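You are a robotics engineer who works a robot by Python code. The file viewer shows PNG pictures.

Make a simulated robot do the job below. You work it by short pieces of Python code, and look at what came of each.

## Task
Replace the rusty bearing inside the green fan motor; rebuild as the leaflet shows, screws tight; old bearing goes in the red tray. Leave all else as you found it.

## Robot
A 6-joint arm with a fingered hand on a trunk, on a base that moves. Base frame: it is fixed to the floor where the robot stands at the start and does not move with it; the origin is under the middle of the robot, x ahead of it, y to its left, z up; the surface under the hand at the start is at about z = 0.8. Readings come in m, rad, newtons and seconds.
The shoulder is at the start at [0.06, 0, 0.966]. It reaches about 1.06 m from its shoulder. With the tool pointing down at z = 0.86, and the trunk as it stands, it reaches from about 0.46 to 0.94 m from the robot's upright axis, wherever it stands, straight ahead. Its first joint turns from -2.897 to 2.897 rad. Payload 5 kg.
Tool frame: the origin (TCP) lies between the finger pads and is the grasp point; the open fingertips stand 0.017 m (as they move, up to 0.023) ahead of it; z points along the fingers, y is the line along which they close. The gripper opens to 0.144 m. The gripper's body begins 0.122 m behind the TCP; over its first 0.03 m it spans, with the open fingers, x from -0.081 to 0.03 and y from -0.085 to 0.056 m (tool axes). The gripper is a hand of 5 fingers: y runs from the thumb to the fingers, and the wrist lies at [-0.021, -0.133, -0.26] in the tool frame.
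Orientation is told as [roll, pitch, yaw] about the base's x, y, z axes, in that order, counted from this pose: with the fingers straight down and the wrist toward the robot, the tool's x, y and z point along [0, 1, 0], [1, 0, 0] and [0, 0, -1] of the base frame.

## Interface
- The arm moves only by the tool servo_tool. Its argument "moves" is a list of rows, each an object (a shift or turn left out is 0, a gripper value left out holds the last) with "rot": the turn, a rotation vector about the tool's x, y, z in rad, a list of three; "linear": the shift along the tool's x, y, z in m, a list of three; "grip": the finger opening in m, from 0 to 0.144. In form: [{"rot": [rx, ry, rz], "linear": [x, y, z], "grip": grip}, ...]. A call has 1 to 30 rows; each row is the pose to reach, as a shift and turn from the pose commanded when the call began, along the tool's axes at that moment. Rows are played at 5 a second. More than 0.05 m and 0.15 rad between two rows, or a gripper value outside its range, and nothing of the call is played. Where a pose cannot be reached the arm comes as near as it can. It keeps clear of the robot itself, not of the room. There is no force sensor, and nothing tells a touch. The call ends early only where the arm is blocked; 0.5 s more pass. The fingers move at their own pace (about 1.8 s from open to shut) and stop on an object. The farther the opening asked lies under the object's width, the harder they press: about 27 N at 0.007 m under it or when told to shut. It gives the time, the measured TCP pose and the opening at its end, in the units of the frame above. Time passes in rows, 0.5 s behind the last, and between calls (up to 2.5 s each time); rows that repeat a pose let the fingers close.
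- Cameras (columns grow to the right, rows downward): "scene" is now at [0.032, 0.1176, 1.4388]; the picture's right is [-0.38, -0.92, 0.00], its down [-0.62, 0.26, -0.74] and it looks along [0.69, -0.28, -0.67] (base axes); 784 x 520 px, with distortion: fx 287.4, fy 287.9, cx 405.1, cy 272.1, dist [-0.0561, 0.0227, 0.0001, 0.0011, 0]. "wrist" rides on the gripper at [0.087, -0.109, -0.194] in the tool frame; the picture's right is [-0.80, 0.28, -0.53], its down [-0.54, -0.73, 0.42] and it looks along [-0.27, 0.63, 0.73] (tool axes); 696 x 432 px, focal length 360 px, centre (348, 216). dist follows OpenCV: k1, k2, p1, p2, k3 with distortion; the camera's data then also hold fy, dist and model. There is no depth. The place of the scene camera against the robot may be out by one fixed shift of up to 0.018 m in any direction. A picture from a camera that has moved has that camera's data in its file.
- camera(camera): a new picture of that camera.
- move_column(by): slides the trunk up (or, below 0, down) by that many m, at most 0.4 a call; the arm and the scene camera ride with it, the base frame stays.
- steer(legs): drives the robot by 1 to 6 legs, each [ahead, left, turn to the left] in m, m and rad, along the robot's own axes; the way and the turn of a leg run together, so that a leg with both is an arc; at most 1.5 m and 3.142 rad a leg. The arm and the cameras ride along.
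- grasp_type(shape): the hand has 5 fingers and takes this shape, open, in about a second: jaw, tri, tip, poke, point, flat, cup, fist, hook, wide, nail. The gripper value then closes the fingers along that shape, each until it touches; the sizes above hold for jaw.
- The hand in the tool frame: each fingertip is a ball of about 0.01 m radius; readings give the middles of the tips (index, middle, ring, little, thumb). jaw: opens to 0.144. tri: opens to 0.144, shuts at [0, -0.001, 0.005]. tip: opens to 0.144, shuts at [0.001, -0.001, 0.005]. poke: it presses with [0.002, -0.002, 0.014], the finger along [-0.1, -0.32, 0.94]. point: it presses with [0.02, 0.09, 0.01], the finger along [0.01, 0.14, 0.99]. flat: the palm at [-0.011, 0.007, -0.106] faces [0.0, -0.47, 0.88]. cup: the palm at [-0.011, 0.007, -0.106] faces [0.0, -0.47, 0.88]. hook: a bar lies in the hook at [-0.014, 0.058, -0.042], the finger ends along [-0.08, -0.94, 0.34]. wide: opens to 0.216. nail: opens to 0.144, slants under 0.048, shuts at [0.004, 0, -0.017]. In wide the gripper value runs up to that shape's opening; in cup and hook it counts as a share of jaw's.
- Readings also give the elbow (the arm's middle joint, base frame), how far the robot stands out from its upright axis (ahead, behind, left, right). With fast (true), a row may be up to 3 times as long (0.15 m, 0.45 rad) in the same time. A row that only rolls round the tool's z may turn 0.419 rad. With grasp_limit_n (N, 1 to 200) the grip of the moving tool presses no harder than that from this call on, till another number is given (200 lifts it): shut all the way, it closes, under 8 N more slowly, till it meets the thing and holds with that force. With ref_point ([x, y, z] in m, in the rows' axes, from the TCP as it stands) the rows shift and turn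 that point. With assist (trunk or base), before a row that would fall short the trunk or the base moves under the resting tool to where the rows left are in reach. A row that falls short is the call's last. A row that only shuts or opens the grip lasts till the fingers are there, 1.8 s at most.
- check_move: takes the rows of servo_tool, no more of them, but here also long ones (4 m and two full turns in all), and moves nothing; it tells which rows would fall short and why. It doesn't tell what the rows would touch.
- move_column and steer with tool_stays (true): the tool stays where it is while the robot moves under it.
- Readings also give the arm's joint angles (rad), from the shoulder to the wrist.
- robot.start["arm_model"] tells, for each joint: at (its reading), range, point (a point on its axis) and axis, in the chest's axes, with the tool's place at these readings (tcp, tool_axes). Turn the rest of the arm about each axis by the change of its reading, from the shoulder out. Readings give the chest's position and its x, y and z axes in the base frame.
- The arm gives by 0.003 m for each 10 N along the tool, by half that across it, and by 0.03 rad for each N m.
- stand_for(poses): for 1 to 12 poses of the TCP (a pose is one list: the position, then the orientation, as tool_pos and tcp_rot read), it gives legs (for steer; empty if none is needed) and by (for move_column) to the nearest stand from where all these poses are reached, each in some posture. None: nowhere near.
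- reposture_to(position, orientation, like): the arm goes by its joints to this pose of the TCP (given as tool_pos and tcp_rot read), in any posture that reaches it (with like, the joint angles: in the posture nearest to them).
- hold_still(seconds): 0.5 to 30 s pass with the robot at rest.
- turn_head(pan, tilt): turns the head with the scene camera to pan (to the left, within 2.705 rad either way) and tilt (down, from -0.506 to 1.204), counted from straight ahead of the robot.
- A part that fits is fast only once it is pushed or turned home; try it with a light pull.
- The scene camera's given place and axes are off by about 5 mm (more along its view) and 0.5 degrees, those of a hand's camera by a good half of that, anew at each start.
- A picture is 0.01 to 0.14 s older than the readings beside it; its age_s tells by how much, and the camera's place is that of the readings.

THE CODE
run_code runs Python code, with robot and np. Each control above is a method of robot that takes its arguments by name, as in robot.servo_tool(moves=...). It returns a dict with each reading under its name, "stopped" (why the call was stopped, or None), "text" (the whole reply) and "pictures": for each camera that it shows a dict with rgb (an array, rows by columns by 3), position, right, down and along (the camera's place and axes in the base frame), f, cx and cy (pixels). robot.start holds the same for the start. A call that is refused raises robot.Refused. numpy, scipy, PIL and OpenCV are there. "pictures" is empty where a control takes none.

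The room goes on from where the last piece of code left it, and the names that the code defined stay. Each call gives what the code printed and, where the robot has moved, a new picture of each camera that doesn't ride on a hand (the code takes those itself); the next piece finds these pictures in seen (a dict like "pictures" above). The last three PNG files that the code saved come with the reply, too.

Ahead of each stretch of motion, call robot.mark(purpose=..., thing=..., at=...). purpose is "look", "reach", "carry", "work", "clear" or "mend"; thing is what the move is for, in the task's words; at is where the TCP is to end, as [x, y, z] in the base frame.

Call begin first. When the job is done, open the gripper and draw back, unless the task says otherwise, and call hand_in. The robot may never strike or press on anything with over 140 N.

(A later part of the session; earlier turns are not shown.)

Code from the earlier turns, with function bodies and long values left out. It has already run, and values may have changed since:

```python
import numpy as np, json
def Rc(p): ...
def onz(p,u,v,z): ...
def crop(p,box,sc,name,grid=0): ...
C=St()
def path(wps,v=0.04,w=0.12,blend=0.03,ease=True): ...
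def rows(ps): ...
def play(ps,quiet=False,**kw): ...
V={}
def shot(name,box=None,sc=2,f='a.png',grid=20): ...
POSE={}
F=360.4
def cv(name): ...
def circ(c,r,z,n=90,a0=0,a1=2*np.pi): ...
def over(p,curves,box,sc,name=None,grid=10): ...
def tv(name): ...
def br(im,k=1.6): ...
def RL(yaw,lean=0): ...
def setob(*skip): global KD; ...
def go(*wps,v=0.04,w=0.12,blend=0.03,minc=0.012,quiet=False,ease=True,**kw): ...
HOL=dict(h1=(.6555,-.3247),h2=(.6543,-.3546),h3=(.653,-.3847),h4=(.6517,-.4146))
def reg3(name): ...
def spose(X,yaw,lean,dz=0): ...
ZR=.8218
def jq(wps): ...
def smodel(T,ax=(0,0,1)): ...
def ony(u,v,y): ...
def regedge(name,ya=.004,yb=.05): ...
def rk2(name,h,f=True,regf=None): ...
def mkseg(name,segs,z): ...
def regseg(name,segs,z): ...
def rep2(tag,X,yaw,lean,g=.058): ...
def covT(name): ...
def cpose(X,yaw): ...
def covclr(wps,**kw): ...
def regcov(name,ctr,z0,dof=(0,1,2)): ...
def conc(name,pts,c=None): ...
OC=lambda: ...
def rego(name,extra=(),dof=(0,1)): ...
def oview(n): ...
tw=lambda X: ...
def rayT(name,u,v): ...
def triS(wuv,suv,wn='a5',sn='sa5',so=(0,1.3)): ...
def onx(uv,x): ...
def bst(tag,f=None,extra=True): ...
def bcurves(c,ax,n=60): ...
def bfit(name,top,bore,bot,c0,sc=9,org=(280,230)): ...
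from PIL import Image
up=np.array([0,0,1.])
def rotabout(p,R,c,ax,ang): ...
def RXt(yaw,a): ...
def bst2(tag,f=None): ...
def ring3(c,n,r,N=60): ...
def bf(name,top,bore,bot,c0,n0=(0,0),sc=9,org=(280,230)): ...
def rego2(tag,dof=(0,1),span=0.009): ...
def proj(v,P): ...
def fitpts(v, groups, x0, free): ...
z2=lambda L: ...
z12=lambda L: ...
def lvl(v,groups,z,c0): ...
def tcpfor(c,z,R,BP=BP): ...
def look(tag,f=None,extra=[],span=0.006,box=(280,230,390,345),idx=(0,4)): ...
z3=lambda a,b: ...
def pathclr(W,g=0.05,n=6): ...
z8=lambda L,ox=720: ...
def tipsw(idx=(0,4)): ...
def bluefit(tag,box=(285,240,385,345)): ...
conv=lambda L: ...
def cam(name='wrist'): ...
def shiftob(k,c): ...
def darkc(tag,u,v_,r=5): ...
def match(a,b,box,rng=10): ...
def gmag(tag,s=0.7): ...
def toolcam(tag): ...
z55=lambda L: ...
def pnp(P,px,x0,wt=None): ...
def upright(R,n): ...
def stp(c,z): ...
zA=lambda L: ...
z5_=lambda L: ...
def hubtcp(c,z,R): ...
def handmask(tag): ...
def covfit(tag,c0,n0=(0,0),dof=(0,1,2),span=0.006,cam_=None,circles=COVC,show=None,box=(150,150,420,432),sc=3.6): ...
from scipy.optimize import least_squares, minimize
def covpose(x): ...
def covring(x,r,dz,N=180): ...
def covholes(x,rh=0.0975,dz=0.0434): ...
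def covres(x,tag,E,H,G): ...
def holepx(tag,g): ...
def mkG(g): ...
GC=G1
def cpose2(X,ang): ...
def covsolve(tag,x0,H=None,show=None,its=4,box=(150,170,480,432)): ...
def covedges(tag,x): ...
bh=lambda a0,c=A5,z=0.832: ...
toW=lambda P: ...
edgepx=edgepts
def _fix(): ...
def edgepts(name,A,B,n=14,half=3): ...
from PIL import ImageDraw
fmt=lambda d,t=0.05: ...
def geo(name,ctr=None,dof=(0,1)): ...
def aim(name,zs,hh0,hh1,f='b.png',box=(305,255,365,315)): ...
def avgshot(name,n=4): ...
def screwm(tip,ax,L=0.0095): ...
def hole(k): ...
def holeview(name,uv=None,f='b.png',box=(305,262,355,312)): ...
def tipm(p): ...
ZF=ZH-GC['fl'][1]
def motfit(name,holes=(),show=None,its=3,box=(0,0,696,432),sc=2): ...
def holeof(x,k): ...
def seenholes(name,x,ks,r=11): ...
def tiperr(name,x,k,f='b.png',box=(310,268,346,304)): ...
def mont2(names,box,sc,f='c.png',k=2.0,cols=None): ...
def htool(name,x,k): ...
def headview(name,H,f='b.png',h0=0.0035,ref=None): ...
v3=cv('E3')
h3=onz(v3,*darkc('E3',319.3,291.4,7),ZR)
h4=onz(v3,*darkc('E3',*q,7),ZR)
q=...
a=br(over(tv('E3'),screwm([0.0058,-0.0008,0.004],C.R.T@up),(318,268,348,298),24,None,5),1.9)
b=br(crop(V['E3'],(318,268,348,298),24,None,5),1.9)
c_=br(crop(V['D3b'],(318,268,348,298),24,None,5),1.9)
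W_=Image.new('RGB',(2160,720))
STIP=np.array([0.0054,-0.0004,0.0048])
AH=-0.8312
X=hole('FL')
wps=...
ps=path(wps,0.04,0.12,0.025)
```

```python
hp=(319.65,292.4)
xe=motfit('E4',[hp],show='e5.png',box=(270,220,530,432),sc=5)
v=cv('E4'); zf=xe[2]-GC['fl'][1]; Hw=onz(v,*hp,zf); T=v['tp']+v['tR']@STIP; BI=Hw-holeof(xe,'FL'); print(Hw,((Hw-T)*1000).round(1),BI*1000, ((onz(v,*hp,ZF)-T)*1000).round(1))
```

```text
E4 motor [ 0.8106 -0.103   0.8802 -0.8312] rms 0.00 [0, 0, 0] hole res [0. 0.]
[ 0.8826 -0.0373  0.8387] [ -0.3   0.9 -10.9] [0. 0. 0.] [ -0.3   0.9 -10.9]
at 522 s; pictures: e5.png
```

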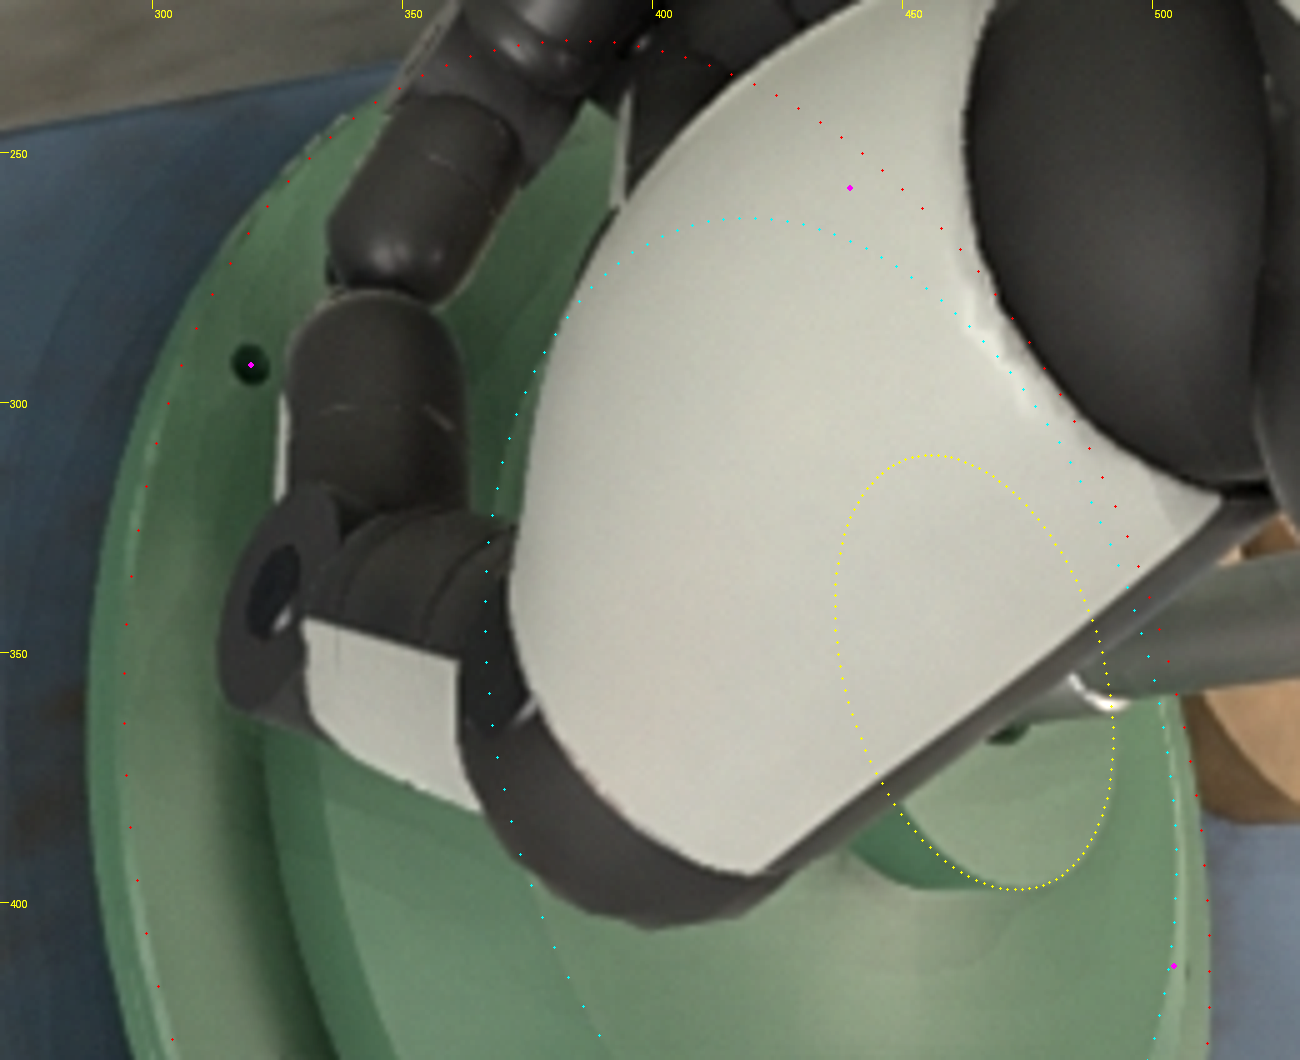

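```python
def mkref(name,specs):
    """specs: (r,z,mask(u,v)); returns 3-D edge points of this picture (on its own world estimate)"""
    v=cv(name);out=[]
    for r,z,mk,c in specs:
        P=circ(c,r,z,360 if r>.05 else 120); uv=proj(v,P); e,s,n=edgepx(name,uv,half=2.5); m=mk(uv[:,0],uv[:,1])&(s>3)
        rr=np.array([np.linalg.norm(onz(v,a,b,z)[:2]-c) for a,b in e]); 
        k=m&(abs(rr-np.median(rr[m]))<0.0008)
        out.append((c,np.where(k,rr,np.median(rr[m])),z,k))
    print([int(o[3].sum()) for o in out],[round(float(np.median(o[1])),4) for o in out]); return out
def track(name,ref,wz=300):
    POSE.pop(name,None); v=cv(name); D=np.zeros(3)
    for it in range(3):
        E=[]
        for c,rr,z,k in ref:
            a=np.linspace(0,2*np.pi,len(rr)); P0=np.c_[c[0]+np.median(rr)*np.cos(a),c[1]+np.median(rr)*np.sin(a),np.full(len(rr),z)]
            uv=proj(v,P0+D); e,s,n=edgepx(name,uv,half=2.5 if it==0 else 1.8); u=uv
            m=k&(s>3)&(u[:,1]<427)&(u[:,1]>4)&(u[:,0]>4)&(HM2[np.clip(u[:,1].astype(int),0,431),np.clip(u[:,0].astype(int),0,695)]==0); E.append((e[m],rr[m],c,z))
        def f(y):
            res=[]
            for e,rr,c,z in E:
                d=np.c_[(e[:,0]-347.5)/F,(e[:,1]-215.5)/F,np.ones(len(e))]@Rc(v).T; t=(z+y[2]-v['position'][2])/d[:,2]
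                P=v['position']+d*t[:,None]; res.append((np.linalg.norm(P[:,:2]-c-y[:2],axis=1)-rr)/t*F*0.7)
            return np.concatenate(res+[[y[2]*wz]])
        o=least_squares(f,D,loss='soft_l1',f_scale=0.2,x_scale=1e-3); D=o.x
    print(name,'D',(D*1000).round(1),'rms %.2f'%np.sqrt(np.mean(o.fun**2)),[len(e[0]) for e in E]); return D
import cv2
HM2=np.zeros((432,696),np.uint8)
cv2.fillPoly(HM2,[np.array([(450,108),(696,150),(696,432),(600,432),(530,325),(430,402),(390,410),(362,388),(308,366),(310,325),(321,285),(329,258),(345,232),(375,185),(395,160),(430,128)],np.int32)],1)
ce=xe[:2]
refE=mkref('E4',[(0.1076,0.828,lambda u,w:(u<340)&(w<427),ce),(0.0274,0.8802,lambda u,w:(w>372)&(u>455),ce),(0.1067,0.8387,lambda u,w:(u>490)&(w>366)&(w<427),ce)])
D=track('E4',refE); H0=Hw-D
d=Hw-T; p1=C.p+d
play([(p1+up*0.006,C.R,0.0),(p1+up*0.002,C.R,0.0)])
def tiperr2(name,ref,H0,f='b.png',box=(314,270,346,302)):
    D=track(name,ref);v=cv(name);T=v['tp']+v['tR']@STIP;H=H0+D;print('hole-tip',((H-T)*1000).round(1),'hole px',proj(v,H).round(1),V[name]['w'],(np.array(C.last['fingertips'])[[0,4]]*1000).round(1).tolist())
    if f:
        ims=[br(over(v,[circ(H[:2],.0029,H[2],24),tipm(v)],box,24,None,5),2.4),br(crop(v,box,24,None,5),2.4)]
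        W_=Image.new('RGB',(ims[0].width*2,ims[0].height)); W_.paste(ims[0],(0,0)); W_.paste(ims[1],(ims[0].width,0)); W_.save(f)
    return H-T
shot('E5',f=None); d=tiperr2('E5',refE,H0,f='e6.png')
```

```text
[68, 32, 26] [0.1063, 0.0274, 0.107]
E4 D [-0. -0. -0.] rms 0.01 [68, 32, 26]
t 522.4 pos [ 0.8792 -0.0392  0.8457] rot [-0.044, 0.002, -0.812] w 0.0 err mm [0.  0.2 1.9] mrad [-1.3  4.3 -2. ] 
E5 D [0.1 0.7 0.2] rms 0.14 [66, 32, 26]
hole-tip [ 0.1 -0.3 -1.5] hole px [[328.1 288. ]] 0.0 [[4.3, 8.5, -15.9], [3.0, -13.4, -17.6]]
at 522 s; pictures: scene, e6.png
```

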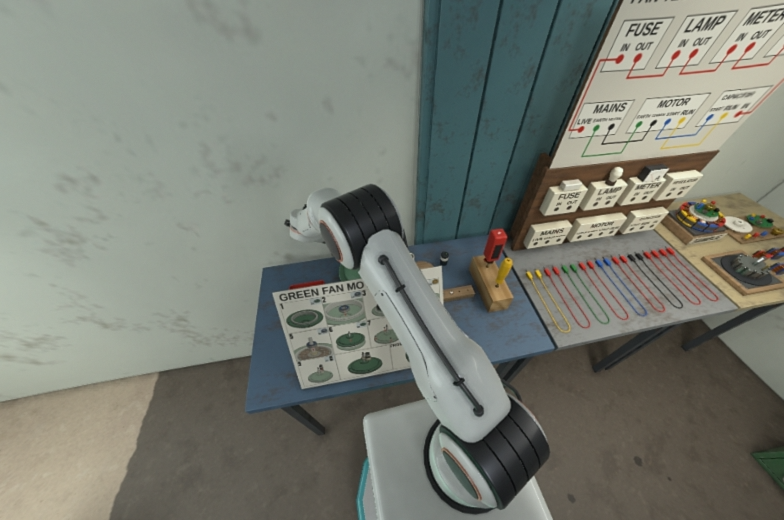

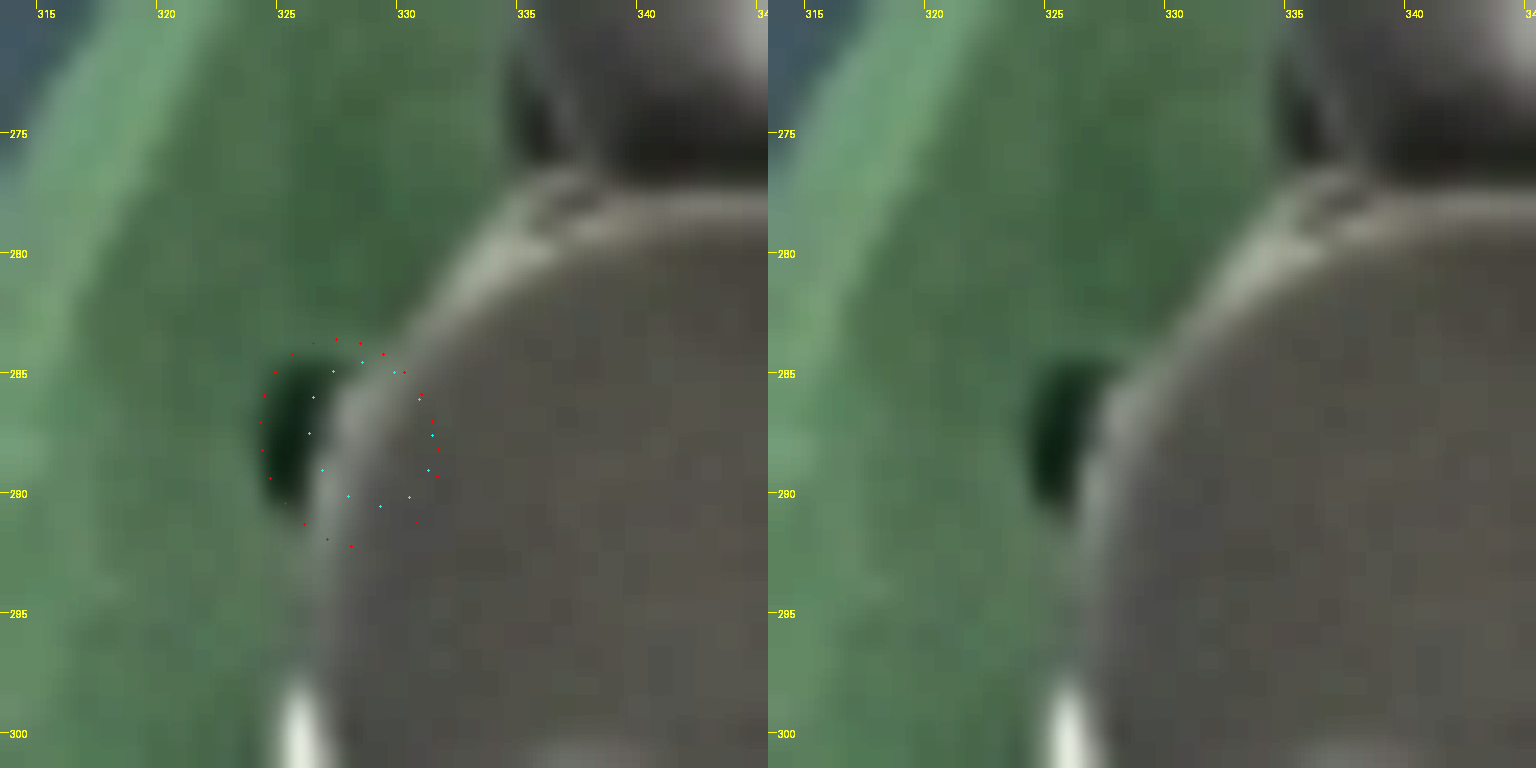

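```python
p1=C.p.copy()
play([(p1-up*dz,C.R,0.0) for dz in (0.0012,0.0025,0.004,0.0055)])
shot('E6',f=None); d=tiperr2('E6',refE,H0,f='e7.png')
```

```text
t 523.4 pos [ 0.8795 -0.0399  0.8414] rot [-0.041, 0.0, -0.812] w 0.0008 err mm [ 0.3 -0.5  3.1] mrad [-0.7  0.7 -2. ] 
E6 D [ 0.   0.3 -0.7] rms 0.14 [62, 32, 26]
hole-tip [-0.5 -0.7  1.2] hole px [[331.1 287.6]] 0.0008 [[5.5, 7.5, -15.8], [3.0, -13.4, -17.6]]
at 523 s; pictures: scene, e7.png
```

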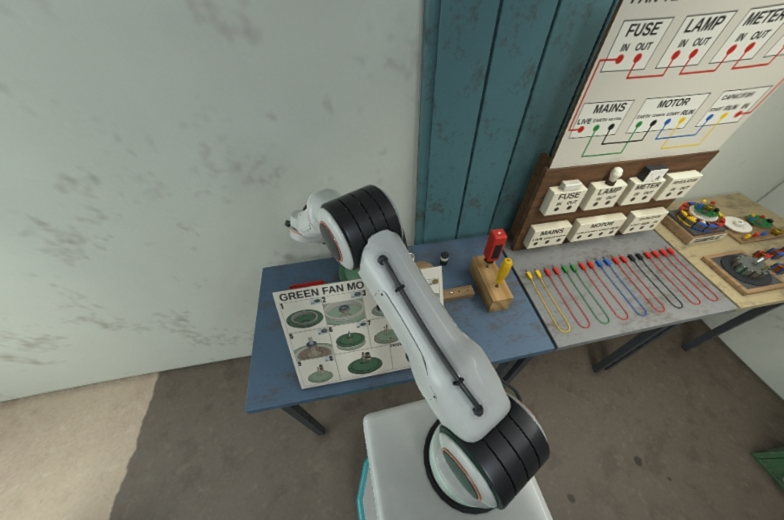

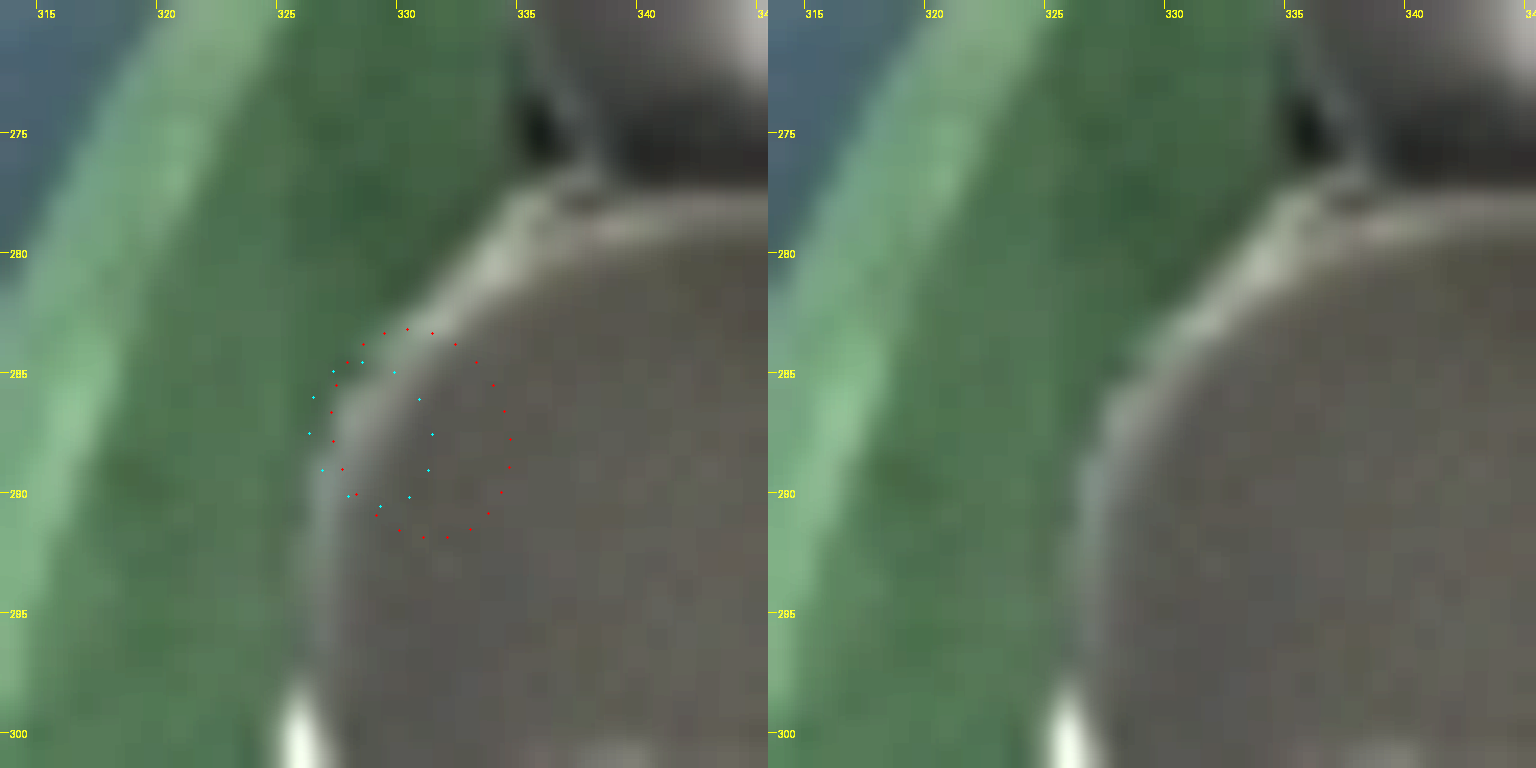

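```python
STIP=np.array([0.0052,-0.00105,0.0038])
p0_=C.p.copy(); p1=p0_+[-0.0001,-0.0008,0.0036]
play([(p0_+up*0.003,C.R,0.0),(p1,C.R,0.0)])
shot('E7',f=None); d=tiperr2('E7',refE,H0,f='e8.png')
```

```text
t 524.3 pos [ 0.8785 -0.0406  0.8435] rot [-0.043, 0.002, -0.811] w 0.0005 err mm [-0.6 -0.4  1.6] mrad [-0.6  3.6 -1. ] 
E7 D [0.3 1.1 1. ] rms 0.17 [67, 32, 26]
hole-tip [ 1.1  0.2 -0.1] hole px [[328.8 286.8]] 0.0005 [[5.2, 9.1, -16.0], [3.0, -13.4, -17.6]]
at 524 s; pictures: scene, e8.png
```

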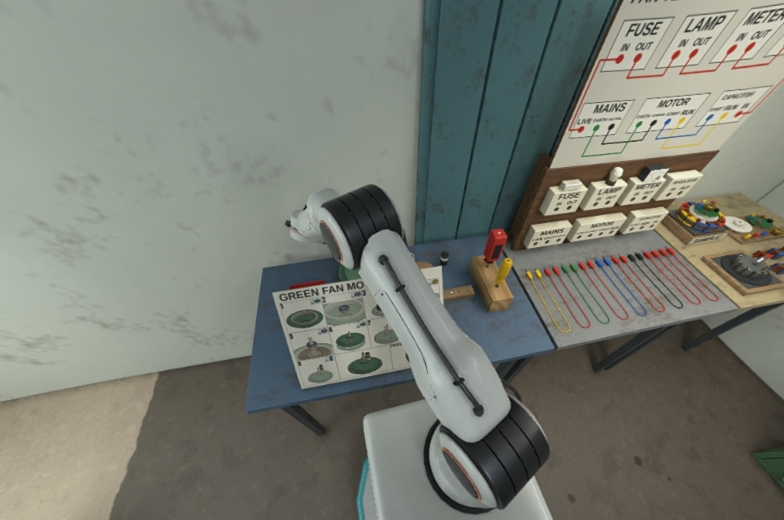

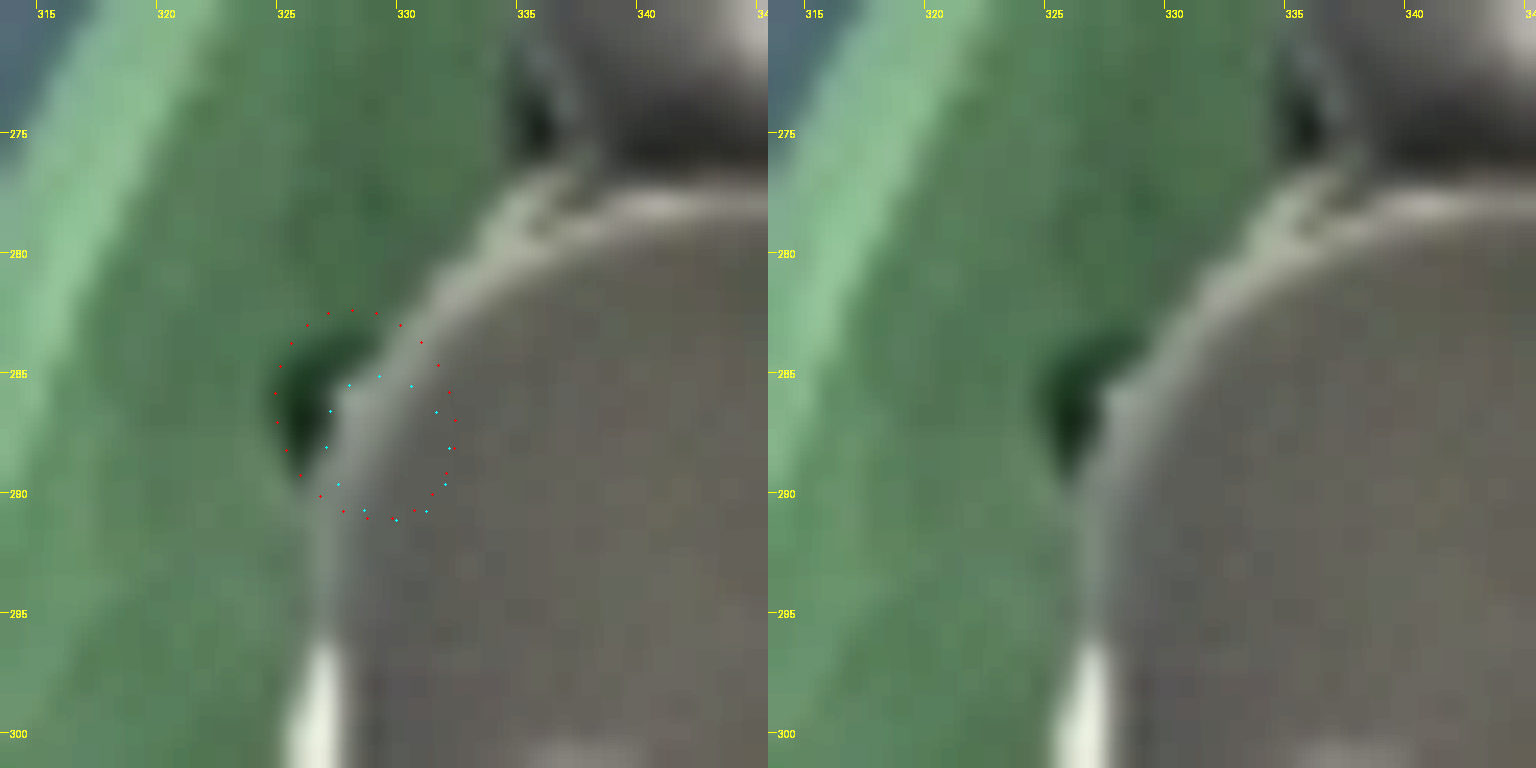

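```python
p1=C.p+[0.0009,0.0002,0]
play([(p1+up*0.0003,C.R,0.0),(p1,C.R,0.0),(p1-up*0.0008,C.R,0.0),(p1-up*0.0018,C.R,0.0)])
shot('E8',f=None); d=tiperr2('E8',refE,H0,f='e9.png'); print('e',-d[2]*1000-C.p[2]*1000)
```

```text
t 525.2 pos [ 0.8793 -0.0415  0.8433] rot [-0.043, 0.002, -0.812] w 0.0006 err mm [-0.7 -1.5  3.2] mrad [-0.6  3.6 -2. ] 
E8 D [ 0.4 -0.5  0.2] rms 0.15 [65, 32, 26]
hole-tip [ 0.7 -0.3  0. ] hole px [[329.6 287. ]] 0.0006 [[5.2, 9.1, -16.0], [3.0, -13.4, -17.6]]
e -840.1348503325872
at 525 s; pictures: scene, e9.png
```

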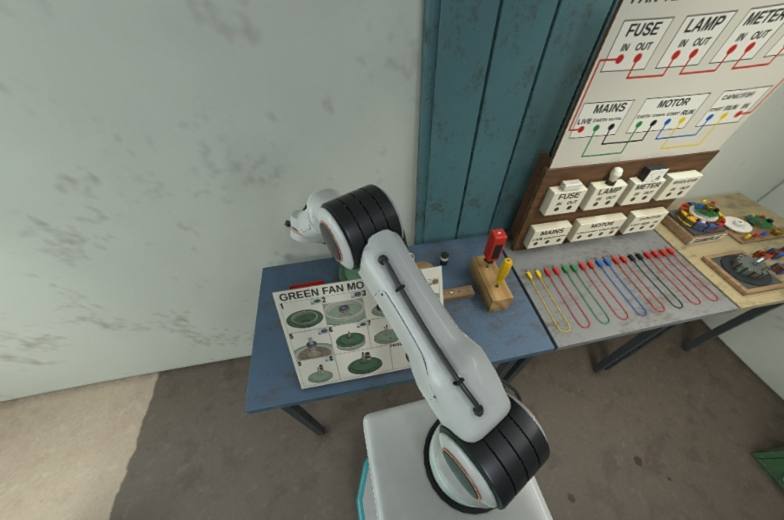

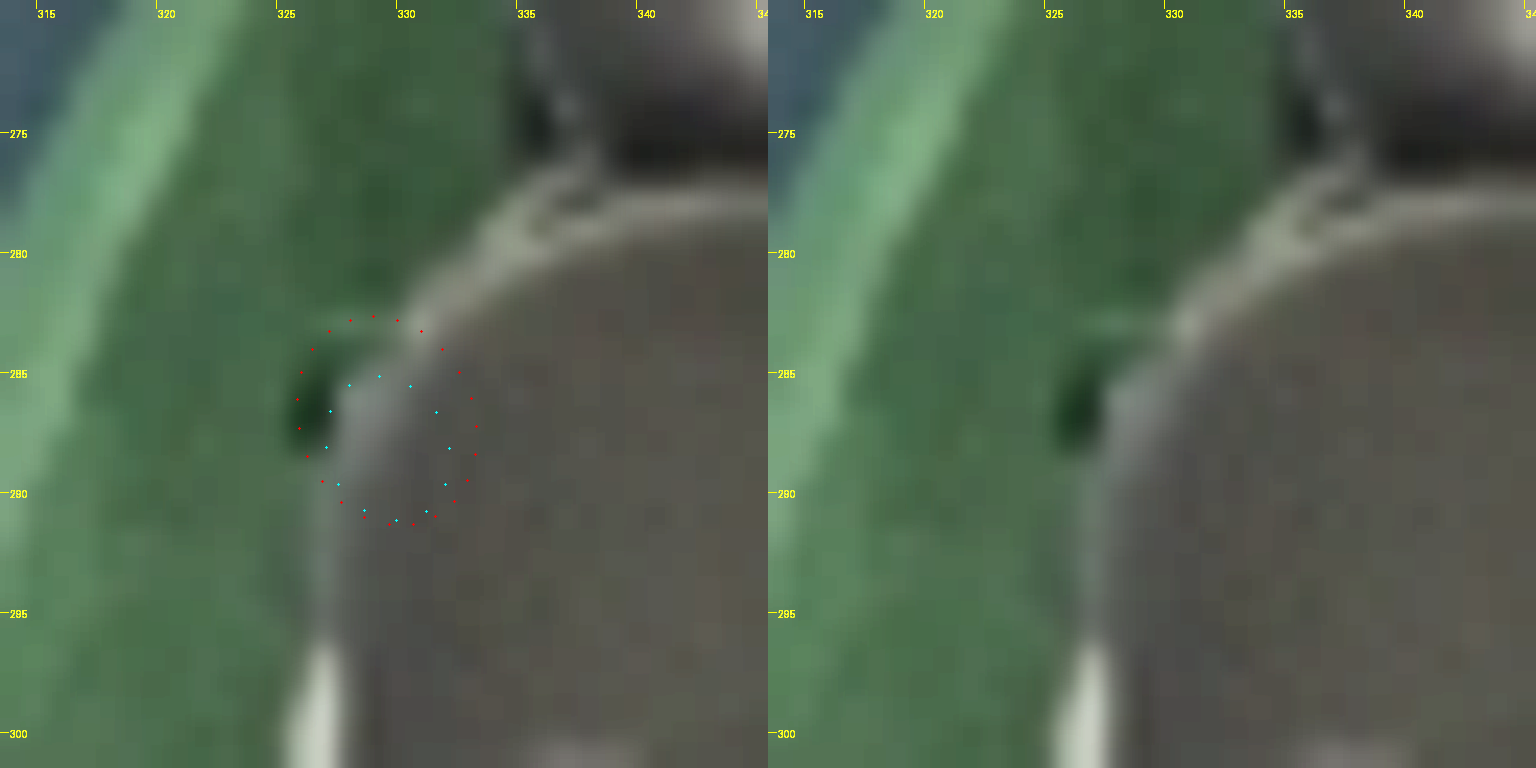

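```python
p0_=C.p.copy(); p1=p0_+[0.0006,0.0001,0]
play([(p0_+up*0.0022,C.R,0.0),(p1+up*0.0024,C.R,0.0),(p1+up*0.0016,C.R,0.0),(p1+up*0.0006,C.R,0.0),(p1-up*0.0004,C.R,0.0),(p1-up*0.0012,C.R,0.0)])
shot('E9',f=None); d=tiperr2('E9',refE,H0,f='e10.png'); print('e',-d[2]*1000-C.p[2]*1000)
```

```text
t 526.6 pos [ 0.8814 -0.0397  0.8418] rot [-0.043, 0.002, -0.812] w 0.0008 err mm [0.8 0.2 2.9] mrad [-0.6  3.6 -2. ] 
E9 D [ 1.   0.7 -0.6] rms 0.13 [60, 32, 25]
hole-tip [-0.8 -0.7  0.2] hole px [[331.  288.9]] 0.0008 [[5.2, 9.1, -16.0], [3.0, -13.4, -17.6]]
e -839.1186901784996
at 527 s; pictures: scene, e10.png
```

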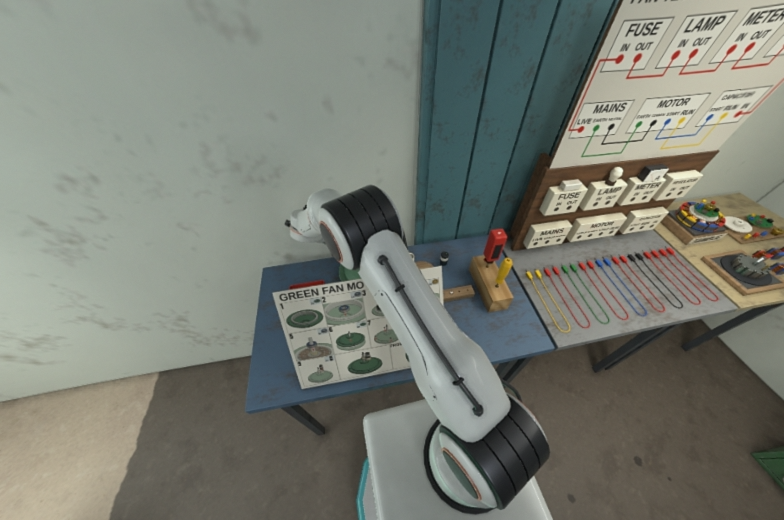

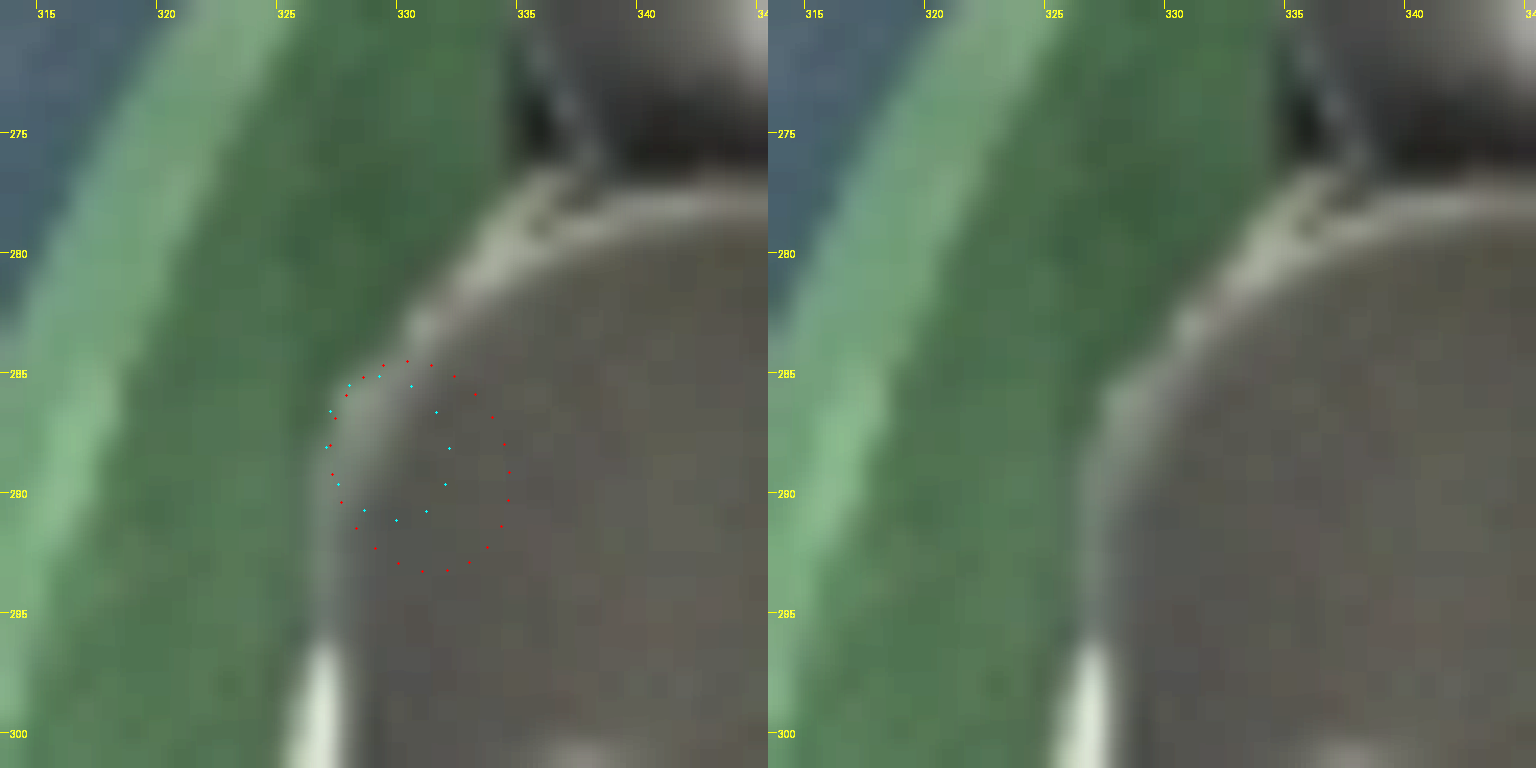

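```python
p0_=C.p+up*0.0005; dd=np.array([-0.87,-0.5,0])
play([(p0_+dd*s,C.R,0.0) for s in (0.0003,0.0006,0.0009,0.0012,0.0015)])
shot('E10',f=None); d=tiperr2('E10',refE,H0,f='e11.png'); print('e',-d[2]*1000-C.p[2]*1000)
```

```text
t 528.1 pos [ 0.8794 -0.042   0.8418] rot [-0.043, 0.002, -0.812] w 0.0008 err mm [ 0.1 -1.4  2.4] mrad [-0.6  3.6 -2. ] 
E10 D [ 0.3  0.1 -0.4] rms 0.18 [66, 31, 26]
hole-tip [1.2 0.5 0.7] hole px [[329.1 286.4]] 0.0008 [[5.2, 9.1, -16.0], [3.0, -13.4, -17.6]]
e -840.1332944430575
at 528 s; pictures: scene, e11.png
```

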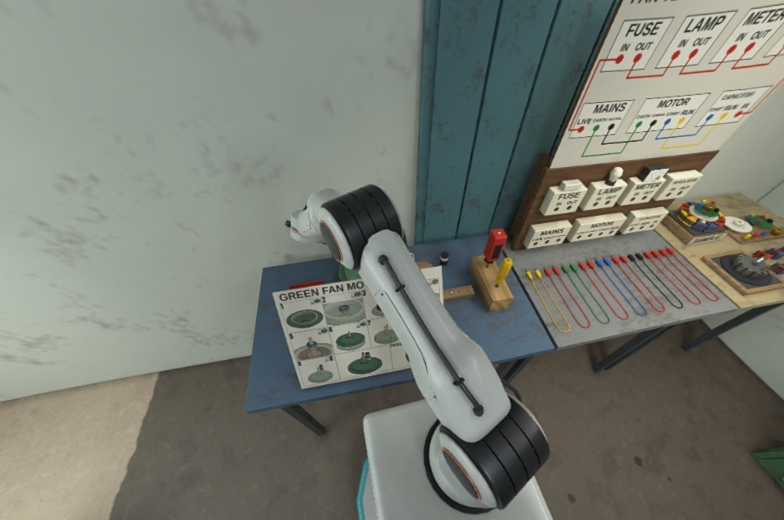

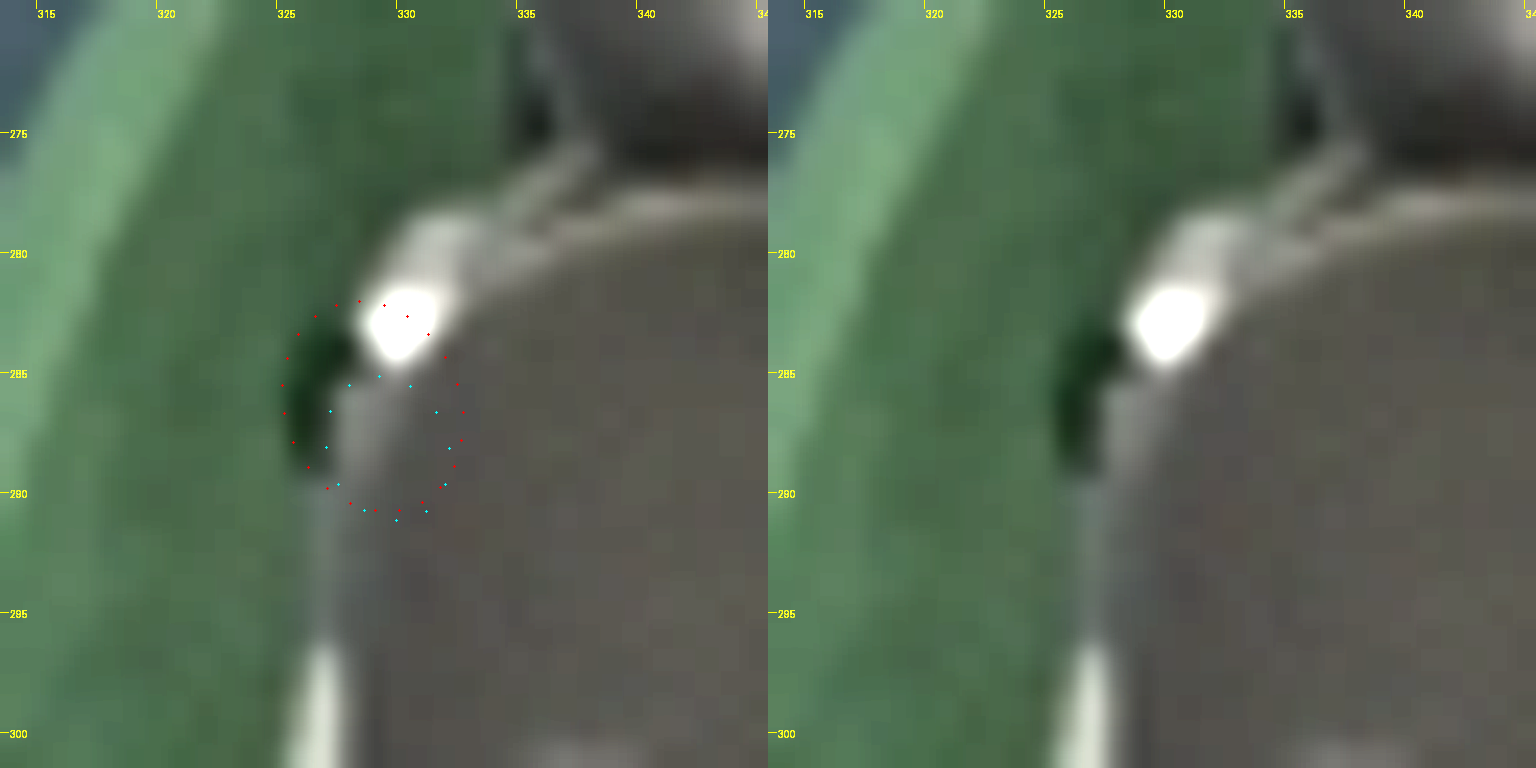

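```python
avgshot('E10b',8)
def zoomL(n,box,sc,g=0.7,k=1.0):
    a=V[n]['rgb'].astype(float)/255; a=np.clip(k*a**g,0,1)
    im=Image.fromarray((a*255).astype(np.uint8)).crop(box).resize(((box[2]-box[0])*sc,(box[3]-box[1])*sc),Image.LANCZOS); d=ImageDraw.Draw(im)
    for x in range((box[0]//5+1)*5,box[2],5): X=(x+.5-box[0])*sc; d.line([(X,0),(X,8)],fill=(255,255,0)); d.text((X+2,8),str(x),fill=(255,255,0))
    for y in range((box[1]//5+1)*5,box[3],5): Y=(y+.5-box[1])*sc; d.line([(0,Y),(8,Y)],fill=(255,255,0)); d.text((10,Y-4),str(y),fill=(255,255,0))
    d.text((im.width//2,im.height-14),n,fill=(255,0,0)); return im
def montL(names,box,sc,f,cols=3,**kw):
    ims=[zoomL(n,box,sc,**kw) for n in names]; w_,h_=ims[0].size; W_=Image.new('RGB',(w_*cols,h_*-(-len(ims)//cols)))
    for i,im in enumerate(ims): W_.paste(im,(i%cols*w_,i//cols*h_))
    W_.save(f)
montL(['E1','E2','E3','E5','E6','E8','E9','E10b','D11'],(322,270,350,294),22,'m.png',k=1.25)
```

```text
at 528 s; pictures: m.png
```

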